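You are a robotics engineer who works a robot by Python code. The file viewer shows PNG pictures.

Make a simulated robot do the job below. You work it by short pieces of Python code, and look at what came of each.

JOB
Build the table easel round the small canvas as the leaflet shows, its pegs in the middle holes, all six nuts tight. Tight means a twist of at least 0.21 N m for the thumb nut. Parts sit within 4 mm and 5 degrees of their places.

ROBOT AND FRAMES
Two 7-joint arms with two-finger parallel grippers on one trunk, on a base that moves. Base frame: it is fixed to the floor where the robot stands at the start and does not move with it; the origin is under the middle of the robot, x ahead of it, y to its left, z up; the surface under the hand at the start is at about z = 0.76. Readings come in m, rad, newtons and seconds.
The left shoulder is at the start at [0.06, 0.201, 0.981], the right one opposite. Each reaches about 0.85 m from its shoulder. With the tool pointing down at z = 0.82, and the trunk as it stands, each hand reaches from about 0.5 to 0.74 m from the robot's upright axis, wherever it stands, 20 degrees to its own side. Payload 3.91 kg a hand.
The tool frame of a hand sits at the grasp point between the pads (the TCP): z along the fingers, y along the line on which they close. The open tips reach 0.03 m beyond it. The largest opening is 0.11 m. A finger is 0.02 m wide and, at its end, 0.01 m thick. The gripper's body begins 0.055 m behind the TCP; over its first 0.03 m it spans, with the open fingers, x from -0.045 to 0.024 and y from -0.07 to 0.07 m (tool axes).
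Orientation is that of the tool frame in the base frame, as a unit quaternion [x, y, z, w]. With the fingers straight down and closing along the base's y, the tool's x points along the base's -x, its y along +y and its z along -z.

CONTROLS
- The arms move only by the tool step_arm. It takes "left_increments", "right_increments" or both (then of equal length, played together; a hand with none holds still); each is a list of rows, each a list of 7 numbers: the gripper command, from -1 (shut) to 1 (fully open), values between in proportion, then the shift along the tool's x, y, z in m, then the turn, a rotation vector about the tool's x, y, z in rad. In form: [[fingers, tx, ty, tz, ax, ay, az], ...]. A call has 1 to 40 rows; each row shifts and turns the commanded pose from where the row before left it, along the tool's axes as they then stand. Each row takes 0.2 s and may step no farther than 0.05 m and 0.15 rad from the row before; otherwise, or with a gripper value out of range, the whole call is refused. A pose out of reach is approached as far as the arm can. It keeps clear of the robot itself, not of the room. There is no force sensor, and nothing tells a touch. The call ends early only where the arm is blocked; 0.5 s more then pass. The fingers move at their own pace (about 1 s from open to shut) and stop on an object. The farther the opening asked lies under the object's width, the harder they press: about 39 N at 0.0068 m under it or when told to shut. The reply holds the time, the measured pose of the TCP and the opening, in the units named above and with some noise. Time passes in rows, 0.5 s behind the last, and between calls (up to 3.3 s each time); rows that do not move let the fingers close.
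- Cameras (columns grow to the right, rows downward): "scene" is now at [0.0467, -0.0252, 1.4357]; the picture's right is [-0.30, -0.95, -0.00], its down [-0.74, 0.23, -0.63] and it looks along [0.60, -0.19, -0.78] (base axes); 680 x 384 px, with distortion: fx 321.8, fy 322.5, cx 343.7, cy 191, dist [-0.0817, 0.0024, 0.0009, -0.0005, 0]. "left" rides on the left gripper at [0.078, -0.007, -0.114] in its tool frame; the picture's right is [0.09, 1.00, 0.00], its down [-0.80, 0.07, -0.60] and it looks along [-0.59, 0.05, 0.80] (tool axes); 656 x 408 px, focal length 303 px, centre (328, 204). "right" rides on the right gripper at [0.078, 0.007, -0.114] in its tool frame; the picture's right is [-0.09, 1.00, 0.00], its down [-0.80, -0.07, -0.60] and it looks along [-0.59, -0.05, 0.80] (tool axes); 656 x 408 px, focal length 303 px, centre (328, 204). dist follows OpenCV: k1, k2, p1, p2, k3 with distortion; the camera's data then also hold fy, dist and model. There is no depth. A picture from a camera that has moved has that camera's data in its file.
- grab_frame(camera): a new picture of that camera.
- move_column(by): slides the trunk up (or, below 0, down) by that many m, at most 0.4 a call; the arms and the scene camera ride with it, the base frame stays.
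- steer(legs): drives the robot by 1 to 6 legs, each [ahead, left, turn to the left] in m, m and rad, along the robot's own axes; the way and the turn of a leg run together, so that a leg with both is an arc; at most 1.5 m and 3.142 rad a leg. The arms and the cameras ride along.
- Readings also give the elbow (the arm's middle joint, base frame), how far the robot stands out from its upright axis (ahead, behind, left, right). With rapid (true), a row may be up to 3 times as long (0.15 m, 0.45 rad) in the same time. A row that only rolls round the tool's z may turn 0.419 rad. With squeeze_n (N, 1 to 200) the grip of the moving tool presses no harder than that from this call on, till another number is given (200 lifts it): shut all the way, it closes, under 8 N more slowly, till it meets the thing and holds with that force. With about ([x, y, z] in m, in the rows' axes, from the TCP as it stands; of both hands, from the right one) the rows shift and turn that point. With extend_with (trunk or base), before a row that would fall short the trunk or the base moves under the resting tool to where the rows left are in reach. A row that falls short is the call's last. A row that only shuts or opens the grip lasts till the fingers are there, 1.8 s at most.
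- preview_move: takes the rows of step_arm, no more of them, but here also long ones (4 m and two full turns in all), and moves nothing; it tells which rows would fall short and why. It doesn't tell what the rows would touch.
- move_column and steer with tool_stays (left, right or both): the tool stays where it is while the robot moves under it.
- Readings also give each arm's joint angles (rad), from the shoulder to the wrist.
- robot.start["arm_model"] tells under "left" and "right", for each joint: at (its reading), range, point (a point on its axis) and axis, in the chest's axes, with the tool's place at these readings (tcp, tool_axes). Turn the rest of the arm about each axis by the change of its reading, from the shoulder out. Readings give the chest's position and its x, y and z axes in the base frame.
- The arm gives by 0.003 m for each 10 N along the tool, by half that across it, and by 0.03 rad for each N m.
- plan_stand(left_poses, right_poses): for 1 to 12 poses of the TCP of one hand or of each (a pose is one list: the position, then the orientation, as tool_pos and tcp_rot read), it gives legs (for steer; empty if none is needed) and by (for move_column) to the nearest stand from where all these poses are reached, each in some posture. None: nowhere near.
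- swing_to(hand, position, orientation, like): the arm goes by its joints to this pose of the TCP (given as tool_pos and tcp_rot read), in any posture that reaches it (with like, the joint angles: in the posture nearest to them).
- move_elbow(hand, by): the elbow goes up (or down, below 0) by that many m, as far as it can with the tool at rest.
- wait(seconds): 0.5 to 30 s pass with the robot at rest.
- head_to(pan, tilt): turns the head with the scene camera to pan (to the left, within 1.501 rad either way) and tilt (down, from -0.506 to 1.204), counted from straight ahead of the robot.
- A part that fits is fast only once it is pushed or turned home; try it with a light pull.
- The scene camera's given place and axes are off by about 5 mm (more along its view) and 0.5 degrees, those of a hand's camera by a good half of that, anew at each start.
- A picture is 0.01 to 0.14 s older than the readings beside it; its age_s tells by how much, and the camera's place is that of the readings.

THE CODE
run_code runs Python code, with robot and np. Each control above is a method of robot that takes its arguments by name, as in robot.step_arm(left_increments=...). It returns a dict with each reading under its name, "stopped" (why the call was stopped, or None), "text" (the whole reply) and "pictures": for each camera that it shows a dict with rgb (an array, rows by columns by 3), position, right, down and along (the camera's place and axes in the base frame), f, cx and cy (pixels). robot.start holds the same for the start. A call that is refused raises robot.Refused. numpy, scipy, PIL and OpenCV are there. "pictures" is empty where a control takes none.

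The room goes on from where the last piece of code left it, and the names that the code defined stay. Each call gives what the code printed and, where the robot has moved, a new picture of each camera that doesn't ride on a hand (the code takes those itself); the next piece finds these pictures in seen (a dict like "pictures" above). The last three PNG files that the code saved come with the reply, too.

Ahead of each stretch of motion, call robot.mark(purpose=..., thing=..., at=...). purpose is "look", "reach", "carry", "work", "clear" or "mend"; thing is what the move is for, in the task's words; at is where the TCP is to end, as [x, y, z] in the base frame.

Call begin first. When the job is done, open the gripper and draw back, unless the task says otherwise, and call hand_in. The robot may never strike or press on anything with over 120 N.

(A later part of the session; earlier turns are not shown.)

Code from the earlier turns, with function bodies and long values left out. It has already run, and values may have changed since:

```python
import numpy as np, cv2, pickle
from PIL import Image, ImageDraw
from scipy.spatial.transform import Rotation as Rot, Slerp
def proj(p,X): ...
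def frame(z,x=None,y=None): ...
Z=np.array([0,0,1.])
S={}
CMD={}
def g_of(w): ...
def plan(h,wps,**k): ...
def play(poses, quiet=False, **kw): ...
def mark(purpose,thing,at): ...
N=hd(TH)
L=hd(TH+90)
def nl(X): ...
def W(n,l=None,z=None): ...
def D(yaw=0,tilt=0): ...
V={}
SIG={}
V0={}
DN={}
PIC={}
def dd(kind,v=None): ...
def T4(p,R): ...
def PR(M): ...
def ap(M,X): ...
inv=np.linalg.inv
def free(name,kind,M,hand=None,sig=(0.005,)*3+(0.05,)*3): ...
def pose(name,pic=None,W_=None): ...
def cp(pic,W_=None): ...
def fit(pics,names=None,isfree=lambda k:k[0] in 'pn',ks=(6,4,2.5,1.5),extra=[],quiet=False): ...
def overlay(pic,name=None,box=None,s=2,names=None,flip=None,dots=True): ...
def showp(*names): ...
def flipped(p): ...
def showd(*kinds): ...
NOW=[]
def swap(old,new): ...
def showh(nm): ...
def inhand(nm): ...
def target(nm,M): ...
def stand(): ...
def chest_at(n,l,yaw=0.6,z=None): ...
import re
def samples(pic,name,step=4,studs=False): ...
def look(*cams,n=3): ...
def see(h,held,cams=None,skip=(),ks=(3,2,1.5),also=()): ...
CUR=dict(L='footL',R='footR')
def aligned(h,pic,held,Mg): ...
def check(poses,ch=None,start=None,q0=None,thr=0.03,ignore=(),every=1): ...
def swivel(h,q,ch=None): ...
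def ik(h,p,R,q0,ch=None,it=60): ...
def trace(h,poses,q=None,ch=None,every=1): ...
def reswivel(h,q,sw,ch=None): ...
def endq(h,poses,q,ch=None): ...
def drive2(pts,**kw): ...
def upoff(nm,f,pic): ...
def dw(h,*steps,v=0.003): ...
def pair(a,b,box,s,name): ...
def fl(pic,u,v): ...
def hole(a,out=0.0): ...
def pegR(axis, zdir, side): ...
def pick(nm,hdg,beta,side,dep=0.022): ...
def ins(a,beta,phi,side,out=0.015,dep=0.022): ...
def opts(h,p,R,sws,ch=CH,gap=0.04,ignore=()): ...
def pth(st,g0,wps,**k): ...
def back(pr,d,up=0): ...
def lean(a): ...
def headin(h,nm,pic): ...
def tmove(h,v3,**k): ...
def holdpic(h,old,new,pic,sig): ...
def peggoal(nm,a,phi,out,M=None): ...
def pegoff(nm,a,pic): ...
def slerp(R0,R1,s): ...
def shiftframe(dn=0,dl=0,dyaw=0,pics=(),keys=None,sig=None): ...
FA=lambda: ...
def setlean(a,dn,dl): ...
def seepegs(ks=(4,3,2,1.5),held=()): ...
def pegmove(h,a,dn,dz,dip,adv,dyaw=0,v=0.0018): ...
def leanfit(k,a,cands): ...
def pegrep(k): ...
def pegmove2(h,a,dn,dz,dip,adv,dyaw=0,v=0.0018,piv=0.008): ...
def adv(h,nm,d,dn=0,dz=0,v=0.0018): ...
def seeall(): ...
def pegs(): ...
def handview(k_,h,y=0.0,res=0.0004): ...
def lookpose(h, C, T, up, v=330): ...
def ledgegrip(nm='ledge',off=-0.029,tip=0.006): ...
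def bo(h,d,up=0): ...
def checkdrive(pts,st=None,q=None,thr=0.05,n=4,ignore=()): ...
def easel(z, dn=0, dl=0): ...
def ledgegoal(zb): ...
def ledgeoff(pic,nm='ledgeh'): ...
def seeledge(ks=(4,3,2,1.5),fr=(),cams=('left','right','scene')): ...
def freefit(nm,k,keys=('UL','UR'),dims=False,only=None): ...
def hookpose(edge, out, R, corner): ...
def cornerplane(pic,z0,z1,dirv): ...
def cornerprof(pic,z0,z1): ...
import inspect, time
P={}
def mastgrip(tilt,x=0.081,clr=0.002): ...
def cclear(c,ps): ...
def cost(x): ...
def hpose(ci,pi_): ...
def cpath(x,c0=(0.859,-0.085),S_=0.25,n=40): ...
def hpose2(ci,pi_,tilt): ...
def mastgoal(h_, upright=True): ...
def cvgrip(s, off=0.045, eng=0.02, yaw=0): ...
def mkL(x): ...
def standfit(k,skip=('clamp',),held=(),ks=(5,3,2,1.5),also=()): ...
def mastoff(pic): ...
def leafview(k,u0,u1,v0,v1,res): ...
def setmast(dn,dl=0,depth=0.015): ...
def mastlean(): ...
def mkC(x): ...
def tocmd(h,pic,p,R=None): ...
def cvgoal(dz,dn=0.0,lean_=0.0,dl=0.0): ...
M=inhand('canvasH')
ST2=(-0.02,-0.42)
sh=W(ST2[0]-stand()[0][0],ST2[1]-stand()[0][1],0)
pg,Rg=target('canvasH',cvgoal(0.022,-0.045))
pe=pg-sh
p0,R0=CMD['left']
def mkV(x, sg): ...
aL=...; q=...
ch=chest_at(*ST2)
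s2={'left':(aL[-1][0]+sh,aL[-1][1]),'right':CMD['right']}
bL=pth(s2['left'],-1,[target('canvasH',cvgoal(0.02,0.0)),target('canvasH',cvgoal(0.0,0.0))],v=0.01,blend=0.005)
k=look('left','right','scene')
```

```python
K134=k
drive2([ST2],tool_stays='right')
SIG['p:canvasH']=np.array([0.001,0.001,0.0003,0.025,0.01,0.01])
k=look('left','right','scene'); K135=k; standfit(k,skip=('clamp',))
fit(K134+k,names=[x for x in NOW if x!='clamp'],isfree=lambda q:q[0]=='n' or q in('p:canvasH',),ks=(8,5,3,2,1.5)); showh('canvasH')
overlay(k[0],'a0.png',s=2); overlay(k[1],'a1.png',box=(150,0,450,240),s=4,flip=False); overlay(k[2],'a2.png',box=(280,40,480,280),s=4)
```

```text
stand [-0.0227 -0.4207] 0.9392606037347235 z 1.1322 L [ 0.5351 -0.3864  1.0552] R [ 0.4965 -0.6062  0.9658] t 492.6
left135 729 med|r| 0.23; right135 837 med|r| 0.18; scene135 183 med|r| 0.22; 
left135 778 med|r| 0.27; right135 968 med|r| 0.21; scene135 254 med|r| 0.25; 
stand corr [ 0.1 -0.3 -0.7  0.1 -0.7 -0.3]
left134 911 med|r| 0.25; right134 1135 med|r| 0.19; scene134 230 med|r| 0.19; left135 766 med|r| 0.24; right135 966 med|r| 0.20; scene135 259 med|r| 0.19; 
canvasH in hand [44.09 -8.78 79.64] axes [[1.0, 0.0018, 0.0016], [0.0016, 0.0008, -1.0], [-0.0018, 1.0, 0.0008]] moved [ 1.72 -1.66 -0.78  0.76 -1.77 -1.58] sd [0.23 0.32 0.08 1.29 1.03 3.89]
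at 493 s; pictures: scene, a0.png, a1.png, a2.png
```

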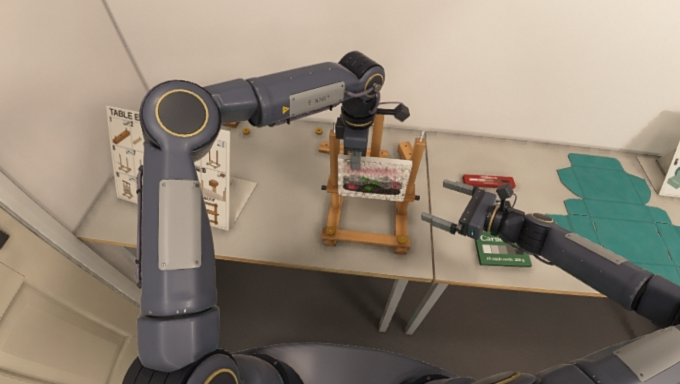

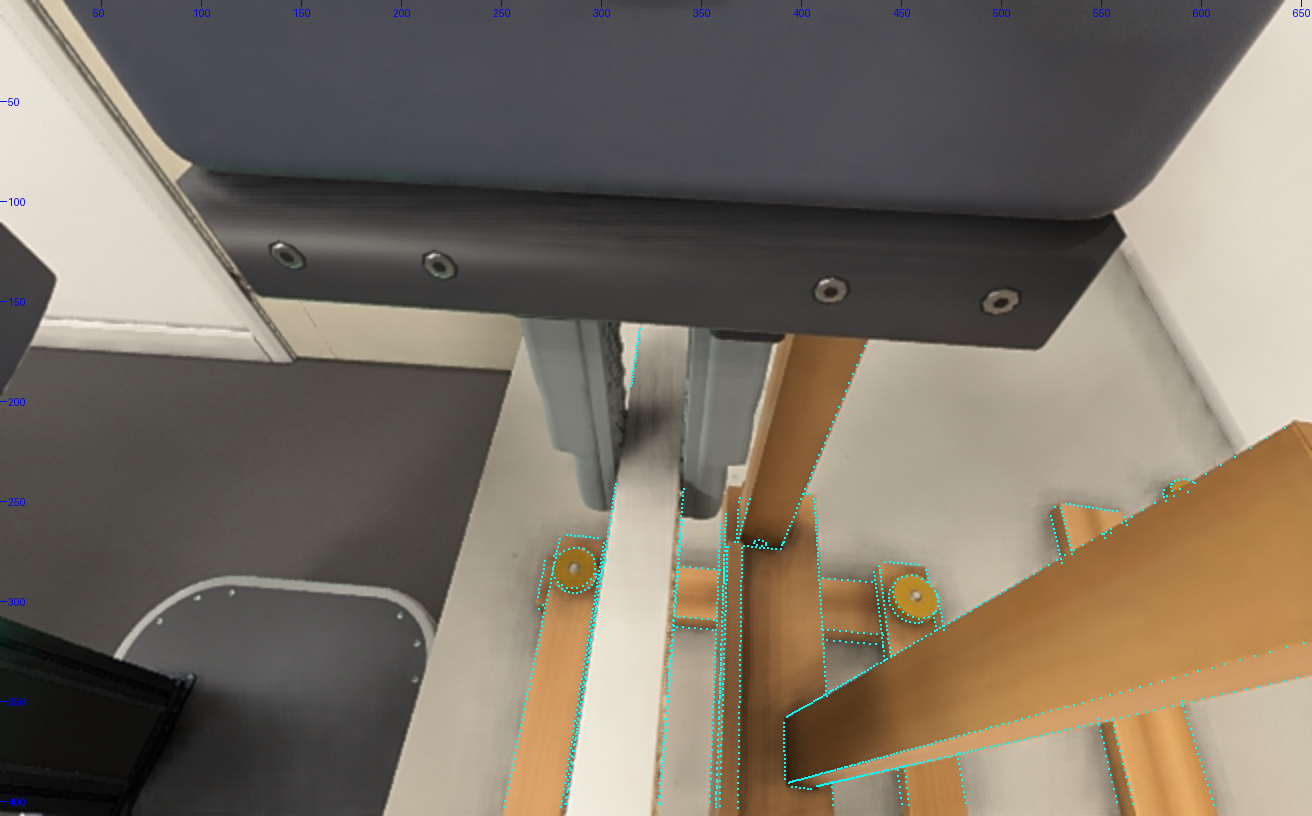

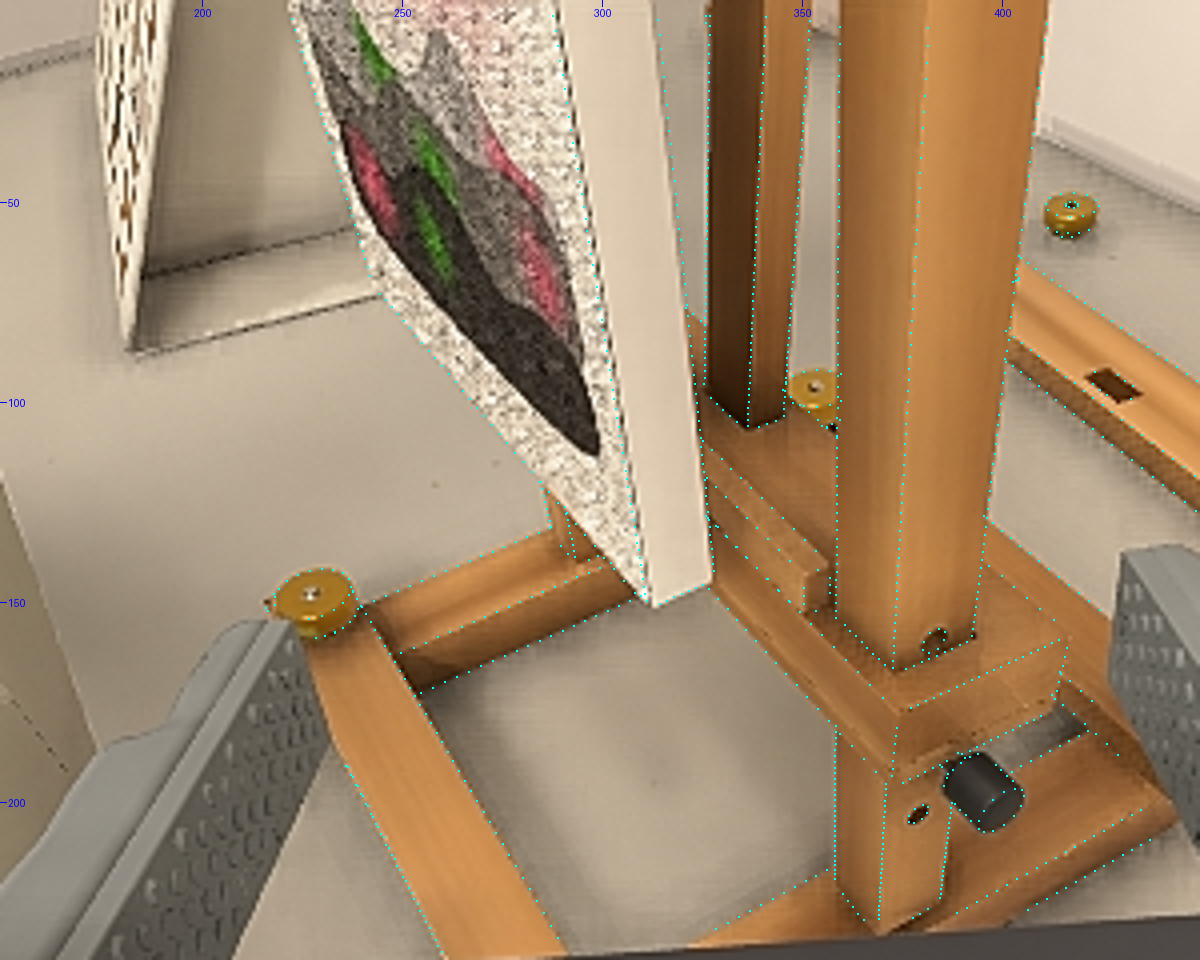

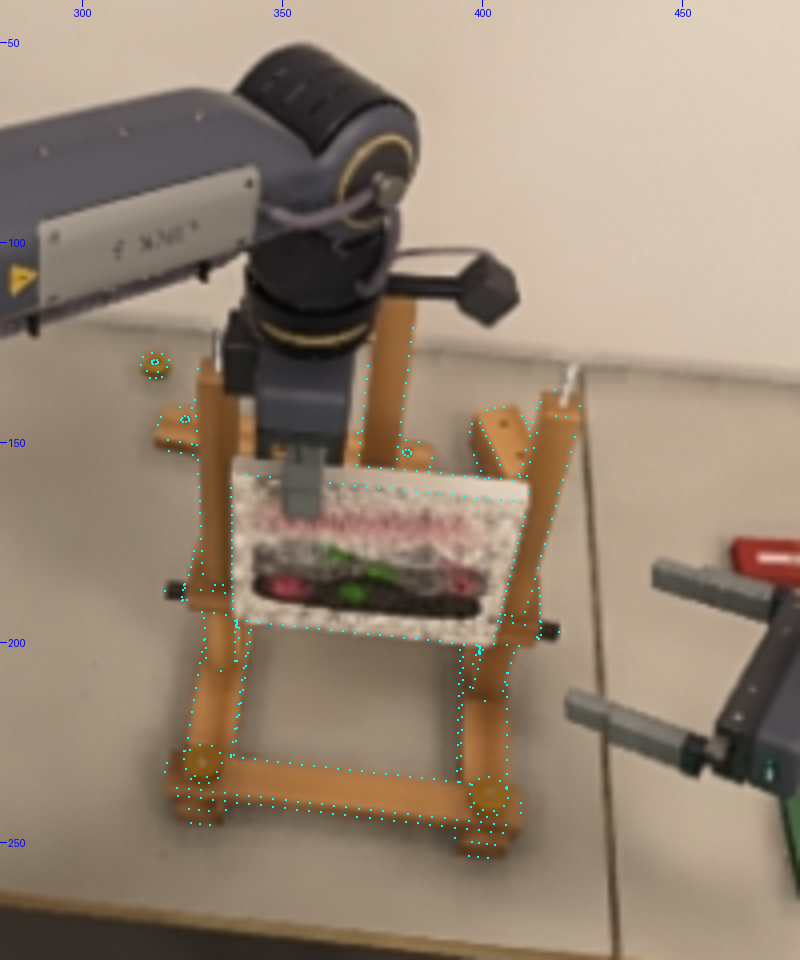

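```python
fit(K134+k,names=[x for x in NOW if x!='clamp'],isfree=lambda q:q[0]=='n' or q in('p:canvasH','d:canvas'),ks=(2,1.5,1.5)); showh('canvasH'); showd('canvas')
def cvoff(pic,nm='canvasH'):
    M=pose(nm,pic); Ml=pose(CUR['LE']); d=dd('ledge'); dc=dd('canvas'); c=ap(inv(Ml)@M,[[s*dc['L']/2,-dc['W']/2,dc['H']/2] for s in(-1,1)]); a=(inv(Ml)@M)[:3,:3]
    print('bottom corners (n,l,z in ledge) mm',(np.c_[c[:,1],-c[:,0],c[:,2]-d['H']]*1000).round(1).tolist(),'lean',np.degrees(nl(M[:3,1])[:2]).round(2))
cvoff(k[0])
g1=aligned('left',k[0],'canvasH',cvgoal(0.019,0.0005,1.5)); g2=aligned('left',k[0],'canvasH',cvgoal(0.008,0.0005,2.0))
aL=plan('left',[(g1[0]-N*0.025,g1[1]),g1],v=0.012,blend=0.012); aL+=pth(aL[-1],-1,[g2],v=0.005,blend=0.003)
check({'left':aL},thr=0.015)
```

```text
left134 916 med|r| 0.23; right134 1156 med|r| 0.18; scene134 229 med|r| 0.20; left135 776 med|r| 0.23; right135 973 med|r| 0.18; scene135 256 med|r| 0.18; 
canvasH in hand [43.91 -8.16 79.32] axes [[1.0, 0.0009, 0.0007], [0.0007, 0.0047, -1.0], [-0.0009, 1.0, 0.0047]] moved [ 1.54 -1.35 -0.16  4.68 -0.94 -0.74] sd [0.25 0.32 0.1  1.19 0.96 3.69]
canvas L=169.3 W=140.3 H=14.9
bottom corners (n,l,z in ledge) mm [[-54.3, 84.3, 19.4], [-54.0, -85.0, 20.5]] lean [-0.36  0.15]
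rows 9 ik err 0.0002 {'left': ([-0.12, 1.19, 0.66, 0.79, 2.25, -1.55, -0.95], [0.34, -0.2, 1.26])}
   canvasH-upR_89 2@8; canvasH-ledgeE_90 4@7; l.body-mastE 5@2; canvasH-mastE 5@7; canvasH-upL_88 6@8; l.body-upL_88 10@8
at 493 s; pictures: none, as the robot has not moved
```

```python
play({'left':aL},quiet=True)
k=see('left','canvasH',cams=('left','right','scene'),skip=('clamp',)); cvoff(k[0]); showh('canvasH')
overlay(k[0],'a0.png',s=1); overlay(k[1],'a1.png',box=(240,0,420,200),s=4,flip=False)
```

```text
left136 707 med|r| 0.17; right136 872 med|r| 0.19; scene136 260 med|r| 0.29; 
left136 | -cam [-0.51 -0.74 -0.74] [-0.01  0.03 -0.07] | -read [-1.67 -1.5   0.07] [ 0.12 -0.11 -0.05] | -cmd [ 0.71  0.22 -0.52] [0.41 0.   0.09] sd [0.12 0.1  0.15]
bottom corners (n,l,z in ledge) mm [[-4.7, 85.8, 8.2], [-5.1, -83.5, 7.5]] lean [ 2.14 -0.44]
canvasH in hand [42.68 -7.92 78.66] axes [[1.0, 0.002, 0.0035], [0.0035, 0.0027, -1.0], [-0.002, 1.0, 0.0027]] moved [ 0.31 -0.69  0.08  2.71 -2.   -3.47] sd [0.41 0.39 0.08 1.34 2.06 5.36]
at 495 s; pictures: scene, a0.png, a1.png
```

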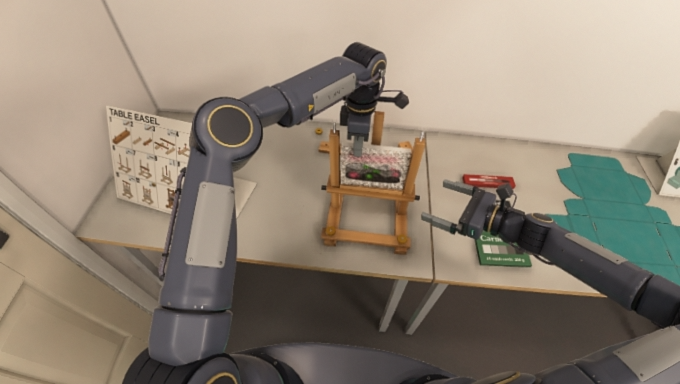

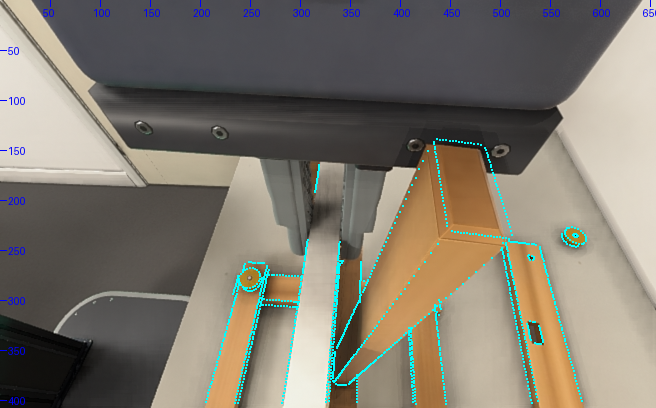

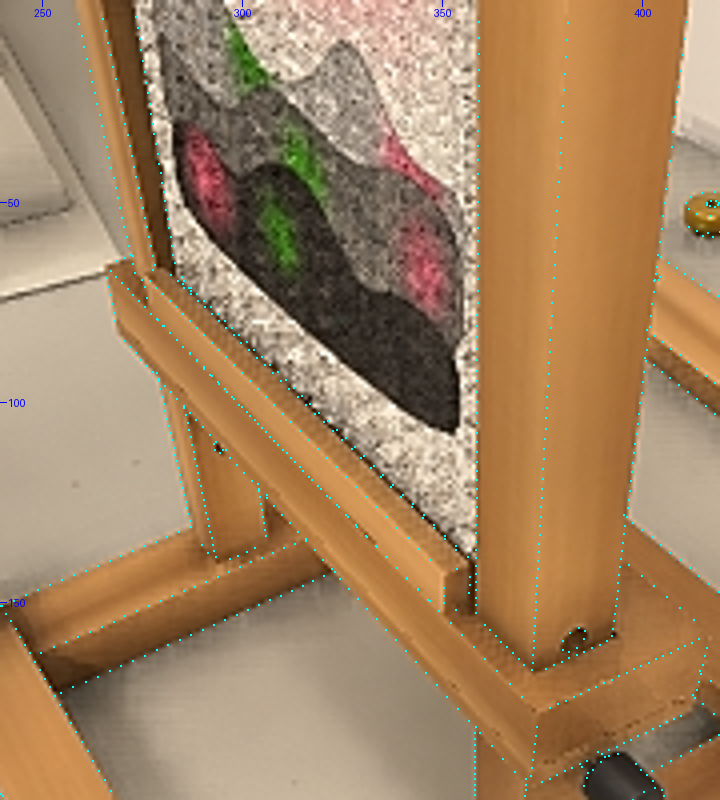

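```python
play({'left':dw('left',(0.3,-0.5,-8.6),v=0.0025)},quiet=True)
k=see('left',None,cams=('left','right','scene'),skip=('clamp',),also=[CUR['LE']]); cvoff(k[0]); showp(CUR['LE']); K137=k
overlay(k[1],'a1.png',box=(240,0,420,200),s=4,flip=False)
```

```text
left137 705 med|r| 0.17; right137 847 med|r| 0.18; scene137 252 med|r| 0.24; 
left137 | -cam [-0.64 -1.34 -0.26] [ 0.12  0.04 -0.02] | -read [ 0.04  0.49 -0.08] [ 0.15  0.04 -0.06] | -cmd [0.56 0.37 0.83] [ 0.31 -0.03  0.09] sd [0.13 0.1  0.13]
bottom corners (n,l,z in ledge) mm [[-4.6, 85.1, 1.1], [-4.7, -84.2, 0.6]] lean [ 2.11 -0.34]
ledgeE_90 [ 0.5886 -0.4288  0.8599] ypr [-90.07   0.19  -2.5 ] sd [0.3 0.2 0.3 7.6 2.3 1.6]
at 496 s; pictures: scene, a1.png
```

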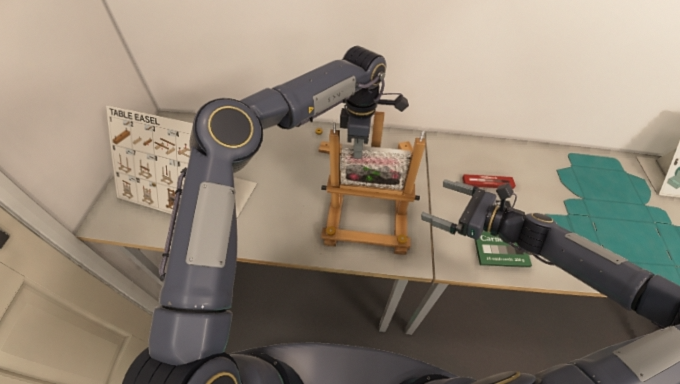

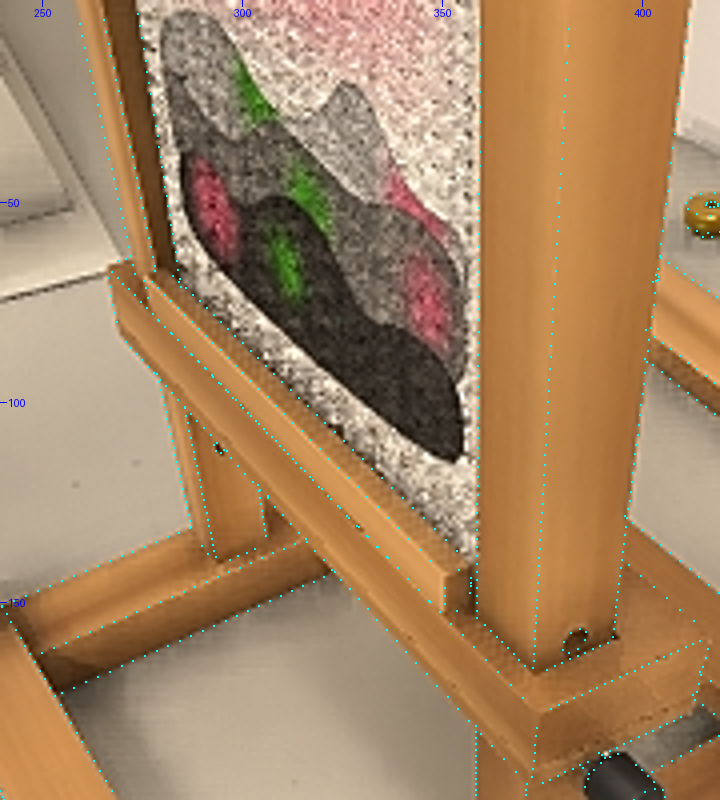

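```python
p0,R0=CMD['left']; mark('clear','canvas',p0+Z*0.1)
play({'left':[(p0,R0,g_of(0.04))]},quiet=True,squeeze_n=200)
free('canvasE','canvas',pose('canvasH',K137[0]),sig=[0.001,0.0005,0.002,0.02,0.005,0.005]); swap('canvasH','canvasE'); CUR['CV']='canvasE'
k=see('left',None,cams=('left','right','scene'),skip=('clamp',),also=['canvasE',CUR['LE'],CUR['M']]); cvoff(k[0],'canvasE'); mastlean(); print(S['left_gap'])
overlay(k[0],'a0.png',s=1); overlay(k[1],'a1.png',box=(240,0,420,200),s=4,flip=False)
# the clamp: refit from the pictures that show it best
ks_=[p for p in PIC if p in P and 'clamp' in PIC[p]['parts'] and int(re.findall(r'\d+',p)[0])>=104]
o=[]
for p in ks_:
    s_=samples(p,'clamp')
    if s_ and s_['ok'].sum()>25: o.append((int(s_['ok'].sum()),p))
print(sorted(o)[::-1]); showd('clamp'); showp('clamp')
```

```text
left138 807 med|r| 0.17; right138 850 med|r| 0.18; scene138 249 med|r| 0.24; 
left138 | -cam [-1.16 -0.37  0.27] [0.03 0.05 0.04] | -read [-1.92 -0.01 -0.41] [ 0.09  0.02 -0.11] | -cmd [ 0.54  0.42 -1.3 ] [0.32 0.04 0.03] sd [0.25 0.14 0.21]
bottom corners (n,l,z in ledge) mm [[-4.7, 85.0, 0.5], [-4.1, -84.3, 0.5]] lean [ 2.02 -0.24]
mast foot [ 0.5991 -0.4284  0.8692] top [ 0.6241 -0.4288  1.1095] lean [ 5.94 -0.1 ]
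0.0396
[(109, 'left104'), (100, 'left122'), (74, 'left108'), (46, 'left134'), (45, 'right105'), (41, 'scene123'), (41, 'scene122'), (41, 'scene121'), (41, 'scene119'), (41, 'scene118'), (41, 'scene117'), (41, 'scene116'), (41, 'scene115'), (38, 'right116'), (37, 'scene108'), (37, 'scene107'), (37, 'scene106'), (37, 'scene105'), (31, 'scene114'), (28, 'scene124')]
clamp L=53.9 W=45.3 H=19.8 lw=6.3 lh=14.9 sy=-8.0 sl=24.7 sw=12.5
clamp [0.9304 0.1299 0.7579] ypr [-96.69   0.     0.  ] sd [0.5 0.5 6.3]
at 497 s; pictures: scene, a0.png, a1.png
```

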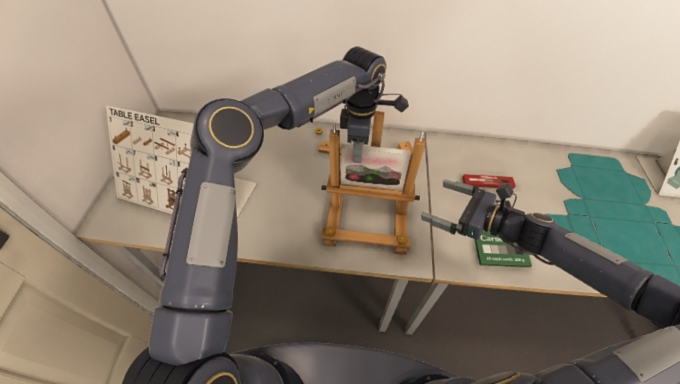

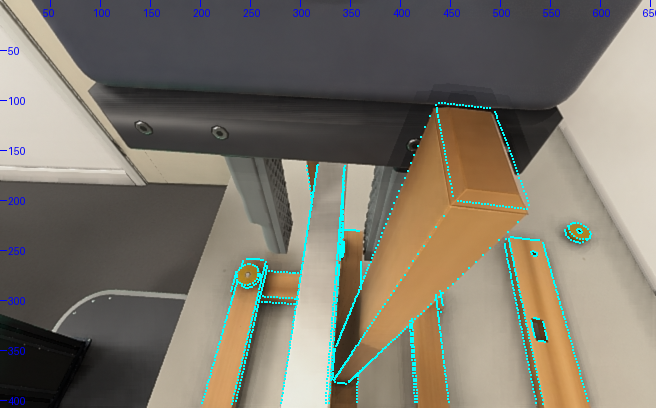

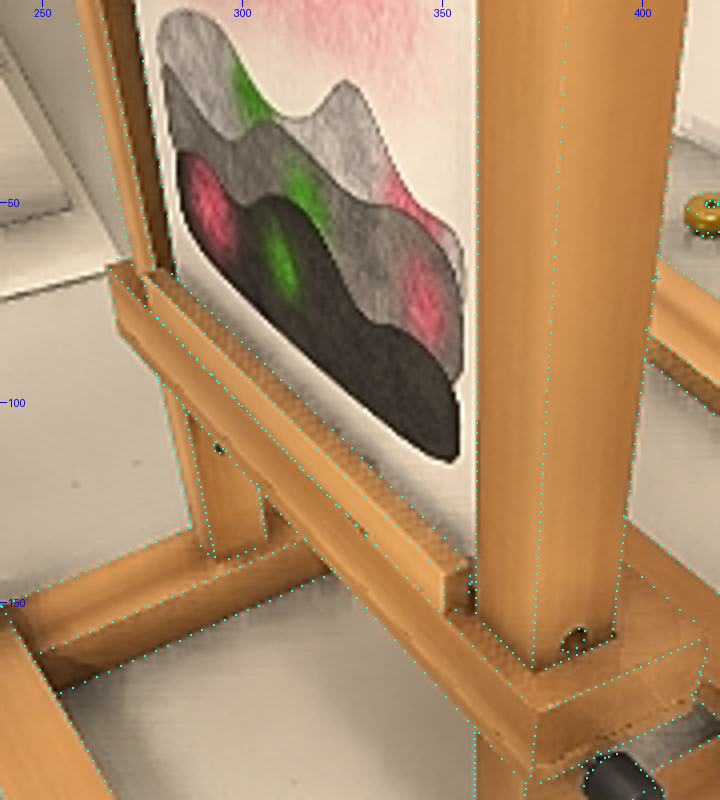

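```python
ims=[]
for p in ['left104','left122','left108','right116']:
    c_=flipped(cp(p)); uv=proj(c_,ap(pose('clamp'),[[0,0,0.017]]))[0]; r_=int(0.05*303/((pose('clamp')[:3,3]-c_['position'])@c_['along'])); s_=int(640/(2*r_))
    im=overlay(p,None,box=(int(uv[0]-r_),int(uv[1]-r_),int(uv[0]+r_),int(uv[1]+r_)),s=s_,names=['clamp']); b=Image.new('RGB',(640,640)); b.paste(im,(0,0)); ims.append(np.array(b))
Image.fromarray(np.vstack([np.hstack(ims[:2]),np.hstack(ims[2:])])).save('a0.png')
```

```text
at 497 s; pictures: a0.png
```

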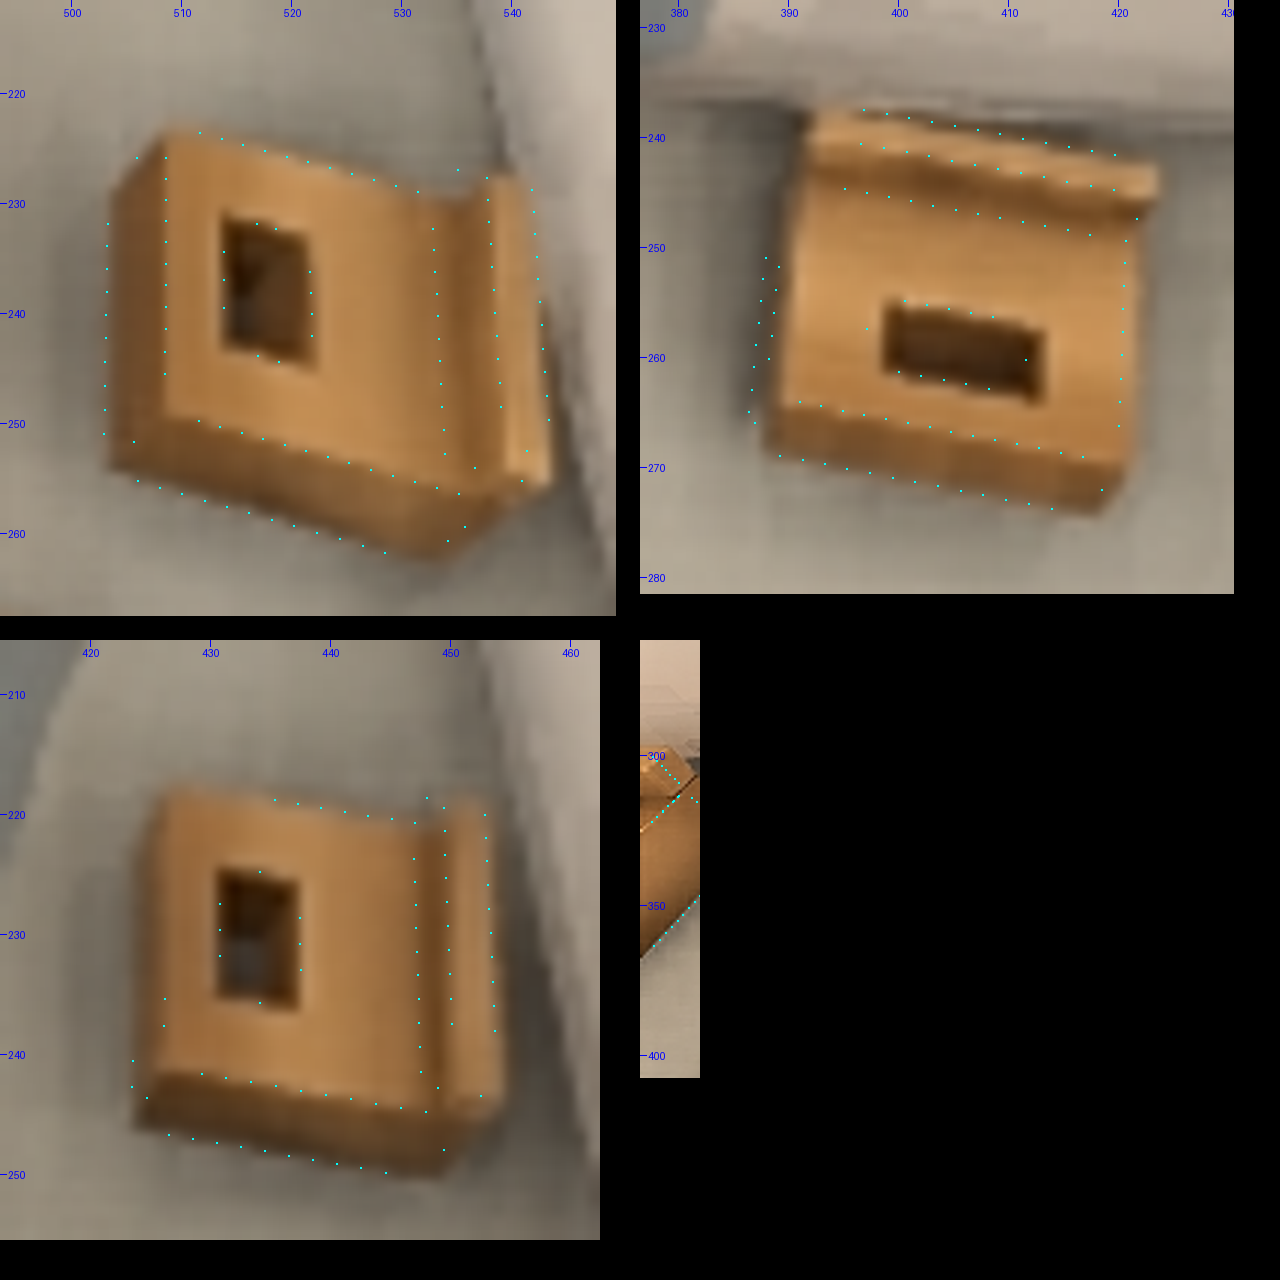

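```python
def G1(t=20,tip=(0,-0.013,0.010)):
    t=np.radians(t); R=frame([0,np.sin(t),-np.cos(t)],x=[0,-1,0]); return T4(np.array(tip)-R.apply(Z)*0.03,R)
def G2(t=15,tip=(0,0.012,0.011)):
    t=np.radians(t); R=frame([0,-np.sin(t),np.cos(t)],x=[0,-1,0]); return T4(np.array(tip)-R.apply(Z)*0.03,R)
def clampgoal(s,M=None):
    # underside of the block at s above the mast's top, along the mast
    M=pose(CUR['M']) if M is None else M; dm=dd('mast'); dc=dd('clamp'); up=M[:3,0]; x=-M[:3,1]; Rm=np.stack([x,np.cross(-up,x),-up],1); c=ap(M,[dm['L']/2+s,0,dm['H']/2])
    return T4(c-Rm@np.array([0,dc['sy'],dc['H']]),Rm)
def HOV(n,l,z,pitch=17,yaw=0,rol=0):
    R=Rot.from_rotvec(Z*np.radians(yaw))*Rot.from_rotvec(N*np.radians(pitch))*Rot.from_rotvec(L*np.radians(rol))*Rot.from_matrix(np.stack([np.cross(-Z,L),-Z,L],1)); return T4(W(n,l,z),R)
F_=(0.21,-0.225); chF=chest_at(*F_)
print('pick'); opts('left',*PR(pose('clamp')@G1()),(0,30),ch=chF,gap=0.075,ignore=('clamp',))
H_=HOV(0.60,-0.17,1.22); print(nl((H_@G1())[:3,2]),nl((H_@G2())[:3,2]))
print('hand-over L'); opts('left',*PR(H_@G1()),(30,60),ch=chF,gap=0.054); print('hand-over R'); opts('right',*PR(H_@G2()),(-30,-60),ch=chF,gap=0.075)
print('thread'); opts('right',*PR(clampgoal(0.005)@G2()),(-30,-60,-90),ch=chF,gap=0.054)
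print('down'); opts('right',*PR(T4(W(-0.015,0,0),np.eye(3))@clampgoal(-0.085)@G2()),(-30,-60,-90),ch=chF,gap=0.054)
```

```text
pick
   sw 0 [ 0.22  1.39 -0.34  0.7   0.22  0.66 -0.55] elbow [0.59 0.07 1.17] [(51, 'fore-leaflet'), (69, 'body-nut5')] chest 0.437
   sw 30 [ 0.39  1.37  0.18  0.7  -0.51  0.68 -0.25] elbow [0.57 0.12 1.15] [(35, 'fore-leaflet'), (69, 'body-nut5')] chest 0.437
   sw 30 [ 0.39  1.38  0.18  0.7   2.64 -0.68  2.89] elbow [0.57 0.12 1.15] [(34, 'fore-leaflet'), (69, 'body-nut5')] chest 0.437
[ 0.     -0.7986 -0.6018] [-0.      0.848   0.5299]
hand-over L
   sw 30 [0.38 0.13 0.57 1.76 0.53 1.22 1.57] elbow [0.31 0.11 1.44] [(231, 'body-leaflet'), (265, 'wrist-leaflet')] chest 0.308
   sw 30 [ 0.38  0.13  0.57  1.76 -2.61 -1.22 -1.57] elbow [0.31 0.11 1.44] [(231, 'body-leaflet'), (265, 'wrist-leaflet')] chest 0.308
   sw 60 [1.01 0.49 1.54 1.76 0.03 1.1  2.01] elbow [0.35 0.21 1.37] [(231, 'body-leaflet'), (265, 'wrist-leaflet')] chest 0.308
hand-over R
   sw -30 [0.06 0.83 0.24 2.05 1.69 1.58 0.26] elbow [ 0.52 -0.51  1.34] [(-30, 'wrist-upL_88'), (-20, 'fore-upL_88')] chest 0.186
   sw -30 [ 0.06  0.83  0.23  2.05 -1.45 -1.58 -2.88] elbow [ 0.52 -0.51  1.34] [(-30, 'wrist-upL_88'), (-20, 'fore-upL_88')] chest 0.186
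   sw -60 [0.51 1.04 0.82 2.05 1.44 1.11 0.26] elbow [ 0.53 -0.62  1.24] [(-30, 'wrist-upL_88'), (-20, 'fore-upL_88')] chest 0.186
   sw -60 [ 0.52  1.04  0.82  2.05 -1.7  -1.11 -2.88] elbow [ 0.53 -0.62  1.24] [(-30, 'wrist-upL_88'), (-20, 'fore-upL_88')] chest 0.186
thread
   sw -30 [ 0.65  0.1   0.94  1.92 -0.5   1.15 -2.67] elbow [ 0.3  -0.56  1.44] [(100, 'body-mastE'), (114, 'body-upL_88')] chest 0.273
   sw -30 [ 0.65  0.1   0.94  1.92  2.64 -1.15  0.47] elbow [ 0.3  -0.56  1.44] [(100, 'body-mastE'), (114, 'body-upL_88')] chest 0.273
   sw -60 [ 1.04  0.5   1.64  1.92 -0.88  1.44 -2.31] elbow [ 0.35 -0.66  1.36] [(100, 'body-mastE'), (114, 'body-upL_88')] chest 0.273
   sw -60 [ 1.04  0.5   1.64  1.92  2.26 -1.44  0.83] elbow [ 0.35 -0.66  1.36] [(100, 'body-mastE'), (114, 'body-upL_88')] chest 0.273
   sw -90 [ 0.92  0.9   1.88  1.92 -1.15  1.82 -2.08] elbow [ 0.43 -0.69  1.26] [(100, 'body-mastE'), (114, 'body-upL_88')] chest 0.273
   sw -90 [ 0.92  0.9   1.88  1.92  2.   -1.82  1.06] elbow [ 0.43 -0.69  1.26] [(100, 'body-mastE'), (114, 'body-upL_88')] chest 0.273
down
   sw -30 [ 0.59  0.17  0.8   2.17 -0.67  0.88 -2.52] elbow [ 0.32 -0.57  1.43] [(28, 'body-mastE'), (45, 'body-upR_89')] chest 0.205
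   sw -30 [ 0.59  0.17  0.8   2.17  2.47 -0.88  0.62] elbow [ 0.32 -0.57  1.43] [(28, 'body-mastE'), (45, 'body-upR_89')] chest 0.205
   sw -60 [ 1.06  0.59  1.53  2.17 -1.06  1.24 -2.16] elbow [ 0.37 -0.67  1.34] [(28, 'body-mastE'), (45, 'body-upR_89')] chest 0.205
   sw -60 [ 1.06  0.59  1.53  2.17  2.08 -1.24  0.98] elbow [ 0.37 -0.67  1.34] [(28, 'body-mastE'), (45, 'body-upR_89')] chest 0.205
   sw -90 [ 1.01  1.03  1.78  2.17 -1.29  1.69 -1.98] elbow [ 0.43 -0.71  1.21] [(28, 'body-mastE'), (45, 'body-upR_89')] chest 0.205
   sw -90 [ 1.01  1.03  1.78  2.17  1.85 -1.69  1.16] elbow [ 0.43 -0.71  1.21] [(28, 'body-mastE'), (45, 'body-upR_89')] chest 0.205
at 497 s; pictures: none, as the robot has not moved
```

```python
F_=(0.27,-0.22); chF=chest_at(*F_)
print('pick'); opts('left',*PR(pose('clamp')@G1()),(10,),ch=chF,gap=0.075,ignore=('clamp',))
H_=HOV(0.66,-0.17,1.22,pitch=-17)
print('hand-over L'); opts('left',*PR(H_@G1()),(30,60),ch=chF,gap=0.054); print('hand-over R'); opts('right',*PR(H_@G2()),(-30,-60),ch=chF,gap=0.075)
print('thread'); opts('right',*PR(clampgoal(0.005)@G2()),(-45,),ch=chF,gap=0.054)
print('down'); opts('right',*PR(T4(W(-0.015,0,0),np.eye(3))@clampgoal(-0.085)@G2()),(-30,-60),ch=chF,gap=0.054)
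print('bar pick'); opts('left',W(0.8305,-0.357,0.79),D(-94.2,0),(10,40),ch=chF,gap=0.065,ignore=('bar',))
print('bar place'); opts('left',W(0.59,-0.4287,1.105),D(90,0),(30,60),ch=chF,gap=0.044)
print('nut3'); opts('left',W(0.916,-0.218,0.792),D(0,0),(10,),ch=chF,gap=0.04,ignore=('nut3',))
print('stud R'); opts('left',W(0.583,-0.528,1.118),D(0,0),(30,60),ch=chF,gap=0.04)
print('stud L'); opts('left',W(0.583,-0.329,1.118),D(0,0),(30,60),ch=chF,gap=0.04)
for C_ in[(0.52,-0.72,1.16),(0.62,-0.72,1.16),(0.70,-0.70,1.14)]:
    p,R=lookpose('right',W(*C_),W(0.595,-0.47,1.085),1,v=230); print('obs',C_,nl(p),nl(R.apply(Z))); opts('right',p,R,(-30,-60,-90),ch=chF,gap=0.11)
```

```text
pick
   sw 10 [ 0.27  1.2  -0.18  1.1  -0.02  0.42 -0.47] elbow [0.63 0.11 1.22] [(69, 'body-nut5'), (84, 'fore-leaflet')] chest 0.379
hand-over L
   sw 30 [0.57 0.31 0.51 1.96 1.07 1.32 0.97] elbow [0.41 0.15 1.42] [(165, 'wrist-leaflet'), (171, 'body-leaflet')] chest 0.278
   sw 30 [ 0.57  0.31  0.51  1.96 -2.08 -1.32 -2.17] elbow [0.41 0.15 1.42] [(165, 'wrist-leaflet'), (171, 'body-leaflet')] chest 0.278
   sw 60 [1.12 0.65 1.33 1.96 0.66 0.97 1.29] elbow [0.41 0.25 1.32] [(164, 'wrist-leaflet'), (171, 'body-leaflet')] chest 0.278
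   sw 60 [ 1.12  0.65  1.33  1.96 -2.48 -0.97 -1.85] elbow [0.41 0.25 1.32] [(164, 'wrist-leaflet'), (171, 'body-leaflet')] chest 0.278
hand-over R
   sw -30 [0.19 0.44 0.4  2.04 1.33 1.04 0.77] elbow [ 0.47 -0.55  1.41] [(52, 'wrist-mastE'), (68, 'fore-mastE')] chest 0.241
   sw -30 [ 0.19  0.44  0.4   2.04 -1.81 -1.04 -2.37] elbow [ 0.47 -0.55  1.41] [(52, 'wrist-mastE'), (68, 'fore-mastE')] chest 0.241
   sw -60 [0.74 0.75 1.17 2.04 0.9  0.62 1.05] elbow [ 0.5  -0.65  1.31] [(50, 'wrist-mastE'), (68, 'fore-mastE')] chest 0.241
   sw -60 [ 0.74  0.75  1.17  2.04 -2.24 -0.62 -2.09] elbow [ 0.5  -0.65  1.31] [(50, 'wrist-mastE'), (68, 'fore-mastE')] chest 0.241
thread
   sw -45 [ 1.65  0.28  2.11  2.09 -0.65  1.29 -2.46] elbow [ 0.33 -0.62  1.41] [(100, 'body-mastE'), (114, 'body-upL_88')] chest 0.229
   sw -45 [ 1.65  0.28  2.11  2.09  2.49 -1.29  0.68] elbow [ 0.33 -0.62  1.41] [(100, 'body-mastE'), (114, 'body-upL_88')] chest 0.229
down
   sw -30 [ 1.85  0.11  2.07  2.35 -0.63  0.87 -2.51] elbow [ 0.32 -0.57  1.44] [(28, 'body-mastE'), (45, 'body-upR_89')] chest 0.156
   sw -30 [ 1.85  0.11  2.07  2.35  2.51 -0.87  0.63] elbow [ 0.32 -0.57  1.44] [(28, 'body-mastE'), (45, 'body-upR_89')] chest 0.156
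   sw -60 [ 1.33  0.55  1.82  2.35 -0.99  1.24 -2.12] elbow [ 0.38 -0.68  1.34] [(28, 'body-mastE'), (45, 'body-upR_89')] chest 0.156
   sw -60 [ 1.33  0.55  1.82  2.35  2.15 -1.24  1.02] elbow [ 0.38 -0.68  1.34] [(28, 'body-mastE'), (45, 'body-upR_89')] chest 0.156
bar pick
   sw 10 [-0.54  1.71 -0.13  0.58 -0.2   1.05 -0.99] elbow [ 0.62 -0.19  1.15] [(72, 'elbow-upL_88'), (75, 'fore-upL_88')] chest 0.320
   sw 40 [-0.4   1.72  0.36  0.58 -0.77  1.12 -0.84] elbow [ 0.64 -0.15  1.13] [(78, 'elbow-leaflet'), (82, 'body-footL_71')] chest 0.320
   sw 40 [-0.4   1.72  0.36  0.58  2.37 -1.12  2.3 ] elbow [ 0.64 -0.15  1.13] [(78, 'elbow-leaflet'), (82, 'body-footL_71')] chest 0.320
bar place
   sw 30 [-0.81  0.95  0.42  1.29 -0.51  1.33  2.9 ] elbow [ 0.52 -0.13  1.39] [(48, 'body-mastE'), (78, 'wrist-mastE')] chest 0.178
   sw 30 [-0.81  0.95  0.42  1.29  2.64 -1.33 -0.24] elbow [ 0.52 -0.13  1.39] [(48, 'body-mastE'), (78, 'wrist-mastE')] chest 0.178
   sw 60 [-0.55  1.15  0.99  1.29  2.19 -1.54  0.  ] elbow [ 0.59 -0.12  1.32] [(48, 'body-mastE'), (78, 'wrist-mastE')] chest 0.178
nut3
   sw 10 [-0.28  1.7  -0.17  0.4  -0.19  1.15  0.37] elbow [ 0.65 -0.12  1.12] [(62, 'elbow-leaflet'), (62, 'upper-leaflet')] chest 0.332
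stud R
   sw 30 [-1.    1.23  0.4   0.77 -0.49  1.54  1.3 ] elbow [ 0.5  -0.23  1.33] [(68, 'body-mastE'), (74, 'body-upR_89')] chest 0.213
   sw 30 [-1.    1.23  0.4   0.77  2.65 -1.54 -1.84] elbow [ 0.5  -0.23  1.33] [(68, 'body-mastE'), (74, 'body-upR_89')] chest 0.213
   sw 60 [-0.85  1.34  0.93  0.77 -0.97  1.68  1.45] elbow [ 0.55 -0.22  1.29] [(68, 'body-mastE'), (74, 'body-upR_89')] chest 0.213
   sw 60 [-0.85  1.34  0.93  0.77  2.17 -1.68 -1.69] elbow [ 0.55 -0.22  1.29] [(68, 'body-mastE'), (74, 'body-upR_89')] chest 0.213
stud L
   sw 30 [-0.62  0.69  0.48  1.63 -0.5   1.25  1.29] elbow [ 0.5  -0.04  1.42] [(68, 'body-mastE'), (73, 'body-upL_88')] chest 0.167
   sw 30 [-0.62  0.69  0.48  1.63  2.65 -1.25 -1.85] elbow [ 0.5  -0.04  1.42] [(68, 'body-mastE'), (73, 'body-upL_88')] chest 0.167
   sw 60 [-0.28  0.95  1.1   1.63 -0.9   1.51  1.6 ] elbow [ 0.59 -0.02  1.34] [(68, 'body-mastE'), (73, 'body-upL_88')] chest 0.167
   sw 60 [-0.28  0.95  1.1   1.63  2.24 -1.51 -1.54] elbow [ 0.59 -0.02  1.34] [(68, 'body-mastE'), (73, 'body-upL_88')] chest 0.167
obs (0.52, -0.72, 1.16) [ 0.5508 -0.5928  1.1152] [0.2769 0.9231 0.2668]
   sw -30 [1.63 0.67 0.64 1.8  0.69 1.85 0.67] elbow [ 0.32 -0.71  1.31] [(97, 'body-upR_89'), (128, 'body-canvasE')] chest 0.205
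   sw -30 [ 1.63  0.67  0.64  1.8  -2.45 -1.85 -2.47] elbow [ 0.32 -0.71  1.31] [(97, 'body-upR_89'), (128, 'body-canvasE')] chest 0.205
   sw -60 [1.95 0.99 1.21 1.8  0.45 1.62 1.04] elbow [ 0.23 -0.73  1.22] [(97, 'body-upR_89'), (128, 'body-canvasE')] chest 0.205
   sw -60 [ 1.95  0.99  1.21  1.8  -2.7  -1.62 -2.11] elbow [ 0.23 -0.73  1.22] [(97, 'body-upR_89'), (128, 'body-canvasE')] chest 0.205
   sw -90 [2.02 1.37 1.59 1.8  0.13 1.5  1.44] elbow [ 0.19 -0.72  1.09] [(97, 'body-upR_89'), (128, 'body-canvasE')] chest 0.205
obs (0.62, -0.72, 1.16) [ 0.6001 -0.5911  1.1139] [-0.0962  0.9617  0.2569]
   sw -60 [1.53 1.01 1.05 1.51 0.4  1.9  1.15] elbow [ 0.35 -0.75  1.2 ] [(92, 'body-upR_89'), (121, 'body-canvasE')] chest 0.232
   sw -60 [ 1.53  1.01  1.05  1.51 -2.74 -1.9  -1.99] elbow [ 0.35 -0.75  1.2 ] [(92, 'body-upR_89'), (121, 'body-canvasE')] chest 0.232
   sw -90 [1.64 1.34 1.49 1.51 0.13 1.8  1.52] elbow [ 0.31 -0.75  1.09] [(92, 'body-upR_89'), (121, 'body-canvasE')] chest 0.232
obs (0.7, -0.7, 1.14) [ 0.6383 -0.5816  1.1039] [-0.3921  0.8589  0.3294]
at 497 s; pictures: none, as the robot has not moved
```

```python
F_=(0.265,-0.22); sh=W(F_[0]-stand()[0][0],F_[1]-stand()[0][1],0); chF=chest_at(*F_)
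p0,R0=CMD['left']; lift=p0+W(0,0.004,0.10)
def mkX(x):
    # lift, then a small loop round the forearm's direction
    wps=[(lift,R0),(W(x[0],x[1],x[2]),Rot.from_rotvec(Z*x[3])*D(0,x[4])*Rot.from_rotvec(Z*x[5])),(W(x[6],x[7],x[8]),Rot.from_rotvec(Z*x[9])*D(0,x[10])*Rot.from_rotvec(Z*x[11])),(W(0.58,-0.07,1.12),D(-7,40))]
    return plan('left',wps,v=0.04,w=0.14,blend=0.08)
q0s=[reswivel('left',S['left_q'],swivel('left',S['left_q'])+ds) for ds in(0,-6,6)]; print(swivel('left',S['left_q']))
def costX(x,nq=3):
    a=mkX(x); c=len(a)*0.1
    for q0 in q0s[:nq]:
        qq,em,mx=endq('left',a,q0); c+=((qq[5]<0.1)*4+(abs(qq[4])>1.3)*4+max(0,mx-0.25)*3+em*100+abs(swivel('left',qq)-10)*0.015)*3/nq
        if c>12: return c+10
    return c
lo=np.array([0.50,-0.33,1.10,-0.6,45,-1.6,0.50,-0.2,1.08,-0.7,60,-1.0]); hi=np.array([0.64,-0.12,1.22,0.3,90,-0.2,0.66,-0.05,1.22,0.1,105,0.3])
rng=np.random.default_rng(0); res=[]; t0=time.time()
while time.time()-t0<40:
    x=rng.uniform(lo,hi); res.append((costX(x),x))
res.sort(key=lambda r:r[0]); print(len(res),[round(r[0],2) for r in res[:8]]); XB=res[0]
t0=time.time()
while time.time()-t0<30:
    x=np.clip(XB[1]+rng.normal(size=12)*(hi-lo)*0.1,lo,hi); c=costX(x)
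    if c<XB[0]: XB=(c,x)
print(XB[0],XB[1].round(2)); trace('left',mkX(XB[1]),None,None,2);
```

```text
54.18740265891349
239 [np.float64(2.92), np.float64(3.01), np.float64(3.02), np.float64(3.05), np.float64(3.15), np.float64(3.16), np.float64(3.17), np.float64(3.3)]
2.512546894180237 [ 0.58 -0.2   1.22  0.3  45.   -0.57  0.66 -0.05  1.19 -0.27 77.93 -0.6 ]
  0 [-0.12  1.19  0.67  0.79  2.24 -1.55 -0.95] 54 0.0002 [ 0.34 -0.2   1.26]
  2 [-0.18  1.13  0.68  0.66  2.26 -1.69 -1.01] 55 0.0000 [ 0.33 -0.22  1.29]
  4 [-0.15  0.99  0.67  0.81  2.18 -1.64 -1.11] 52 0.0000 [ 0.31 -0.19  1.32]
  6 [-0.06  0.82  0.66  1.07  2.07 -1.47 -1.22] 49 0.0000 [ 0.28 -0.15  1.35]
  8 [ 0.06  0.65  0.67  1.31  1.95 -1.27 -1.33] 45 0.0000 [ 0.24 -0.11  1.38]
  10 [ 0.21  0.5   0.69  1.5   1.84 -1.   -1.44] 42 0.0000 [ 0.19 -0.08  1.4 ]
  12 [ 0.44  0.44  0.68  1.6   1.71 -0.57 -1.51] 39 0.0000 [ 0.16 -0.05  1.4 ]
  14 [ 0.63  0.49  0.65  1.58  1.5  -0.11 -1.51] 39 0.0001 [ 0.16 -0.03  1.38]
  16 [ 0.71  0.59  0.56  1.45  1.31  0.25 -1.5 ] 38 0.0002 [ 0.17 -0.    1.36]
  18 [ 0.51  0.5   0.25  1.46  0.95  0.34 -1.19] 27 0.0000 [ 0.17 -0.04  1.38]
  20 [ 0.24  0.45 -0.07  1.49  0.59  0.41 -0.91] 18 0.0000 [ 0.17 -0.08  1.41]
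  22 [ 0.01  0.45 -0.31  1.52  0.31  0.47 -0.72] 12 0.0000 [ 0.18 -0.11  1.42]
  23 [-0.02  0.45 -0.34  1.53  0.27  0.48 -0.7 ] 11 0.0000 [ 0.18 -0.11  1.42]
at 497 s; pictures: none, as the robot has not moved
```

```python
aL=[(p,R,g_of(0.04)+(g_of(0.08)-g_of(0.04))*min(1,max(0,(i-4)/8))) for i,(p,R,g) in enumerate(mkX(XB[1]))]
H_=HOV(0.66,-0.17,1.24,pitch=-17); pH2,RH2=PR(H_@G2()); wait2=pH2-RH2.apply(Z)*0.07
pR0,RR0=CMD['right']
aR=plan('right',[(pR0+W(-0.05,-0.01,0.08),slerp(RR0,RH2,0.3)),(wait2-sh,RH2,g_of(0.08))],v=0.018,w=0.05,blend=0.06); print(len(aR))
q=check({'left':aL,'right':aR},thr=0.06)
ch,s2=checkdrive([(0.10,-0.235),F_],st={'left':aL[-1][:2],'right':aR[-1][:2]},q=q,n=5,thr=0.06)
p1,R1=PR(pose('clamp')@G1()); bL=pth(s2['left'],g_of(0.08),[(p1-R1.apply(Z)*0.05+Z*0.01,R1)],v=0.04,blend=0.06); bL+=pth(bL[-1],g_of(0.08),[(p1,)],v=0.015)
q2=check({'left':bL},ch=ch,start=s2,q0=q,thr=0.06); trace('left',bL,q['left'],ch,3);
```

```text
23
rows 24 ik err 0.0002 {'left': ([-0.02, 0.45, -0.34, 1.53, 0.27, 0.48, -0.7], [0.18, -0.11, 1.42]), 'right': ([1.05, 0.78, 1.41, 2.0, 0.58, 0.76, 1.36], [0.16, -0.89, 1.29])}
   l.body-mastE 6@0; l.body-upL_88 10@0; l.finger-canvasE 12@0; l.finger-mastE 18@0; l.finger-upL_88 23@4; l.wrist-mastE 25@0; l.cam-mastE 40@0; l.wrist-upL_88 45@0
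rows 16 ik err 0.0002 {'left': ([0.18, 1.24, -0.35, 1.07, 0.31, 0.45, -0.67], [0.63, 0.08, 1.22])}
   l-table 6@15; l.finger-clamp 13@13; l.finger-nut5 15@15; l-backwall 40@15
  0 [-0.01  0.47 -0.34  1.53  0.28  0.47 -0.7 ] 11 0.0001 [0.47 0.09 1.42]
  3 [ 0.06  0.69 -0.33  1.47  0.29  0.42 -0.72] 7 0.0000 [0.53 0.09 1.37]
  6 [ 0.11  0.96 -0.35  1.32  0.3   0.44 -0.7 ] 3 0.0000 [0.59 0.08 1.3 ]
  9 [ 0.13  1.08 -0.37  1.22  0.29  0.46 -0.67] 1 0.0000 [0.61 0.08 1.27]
  12 [ 0.16  1.17 -0.35  1.13  0.3   0.45 -0.67] 1 0.0000 [0.63 0.08 1.24]
  15 [ 0.18  1.24 -0.35  1.07  0.31  0.45 -0.67] 0 0.0000 [0.63 0.08 1.22]
at 497 s; pictures: none, as the robot has not moved
```

```python
mark('reach','clamp',p1)
r=play({'left':aL,'right':aR}); print(swivel('left',S['left_q']),swivel('right',S['right_q']))
if not r['stopped'] and S['left_q'][5]>0:
    ch,s2=checkdrive([(0.10,-0.235),F_],n=5,thr=0.06)
    k=look('scene'); overlay(k,'a0.png',s=1)
```

```text
left pos [ 0.5134 -0.2772  1.1205] err mm [-0.6  0.5  0.5] rot err deg [-0.   -0.16  0.31] gap 0.0796 q [ 0.    0.44 -0.31  1.53  0.23  0.47 -0.67] t 502.9
right pos [ 0.1777 -0.5671  1.2293] err mm [1.1 0.8 0.5] rot err deg [ 0.08 -0.28 -0.06] gap 0.0803 q [1.05 0.78 1.41 2.   0.58 0.75 1.36] t 502.9
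12.432497673247815 -68.1457573025091
at 503 s; pictures: scene, a0.png
```

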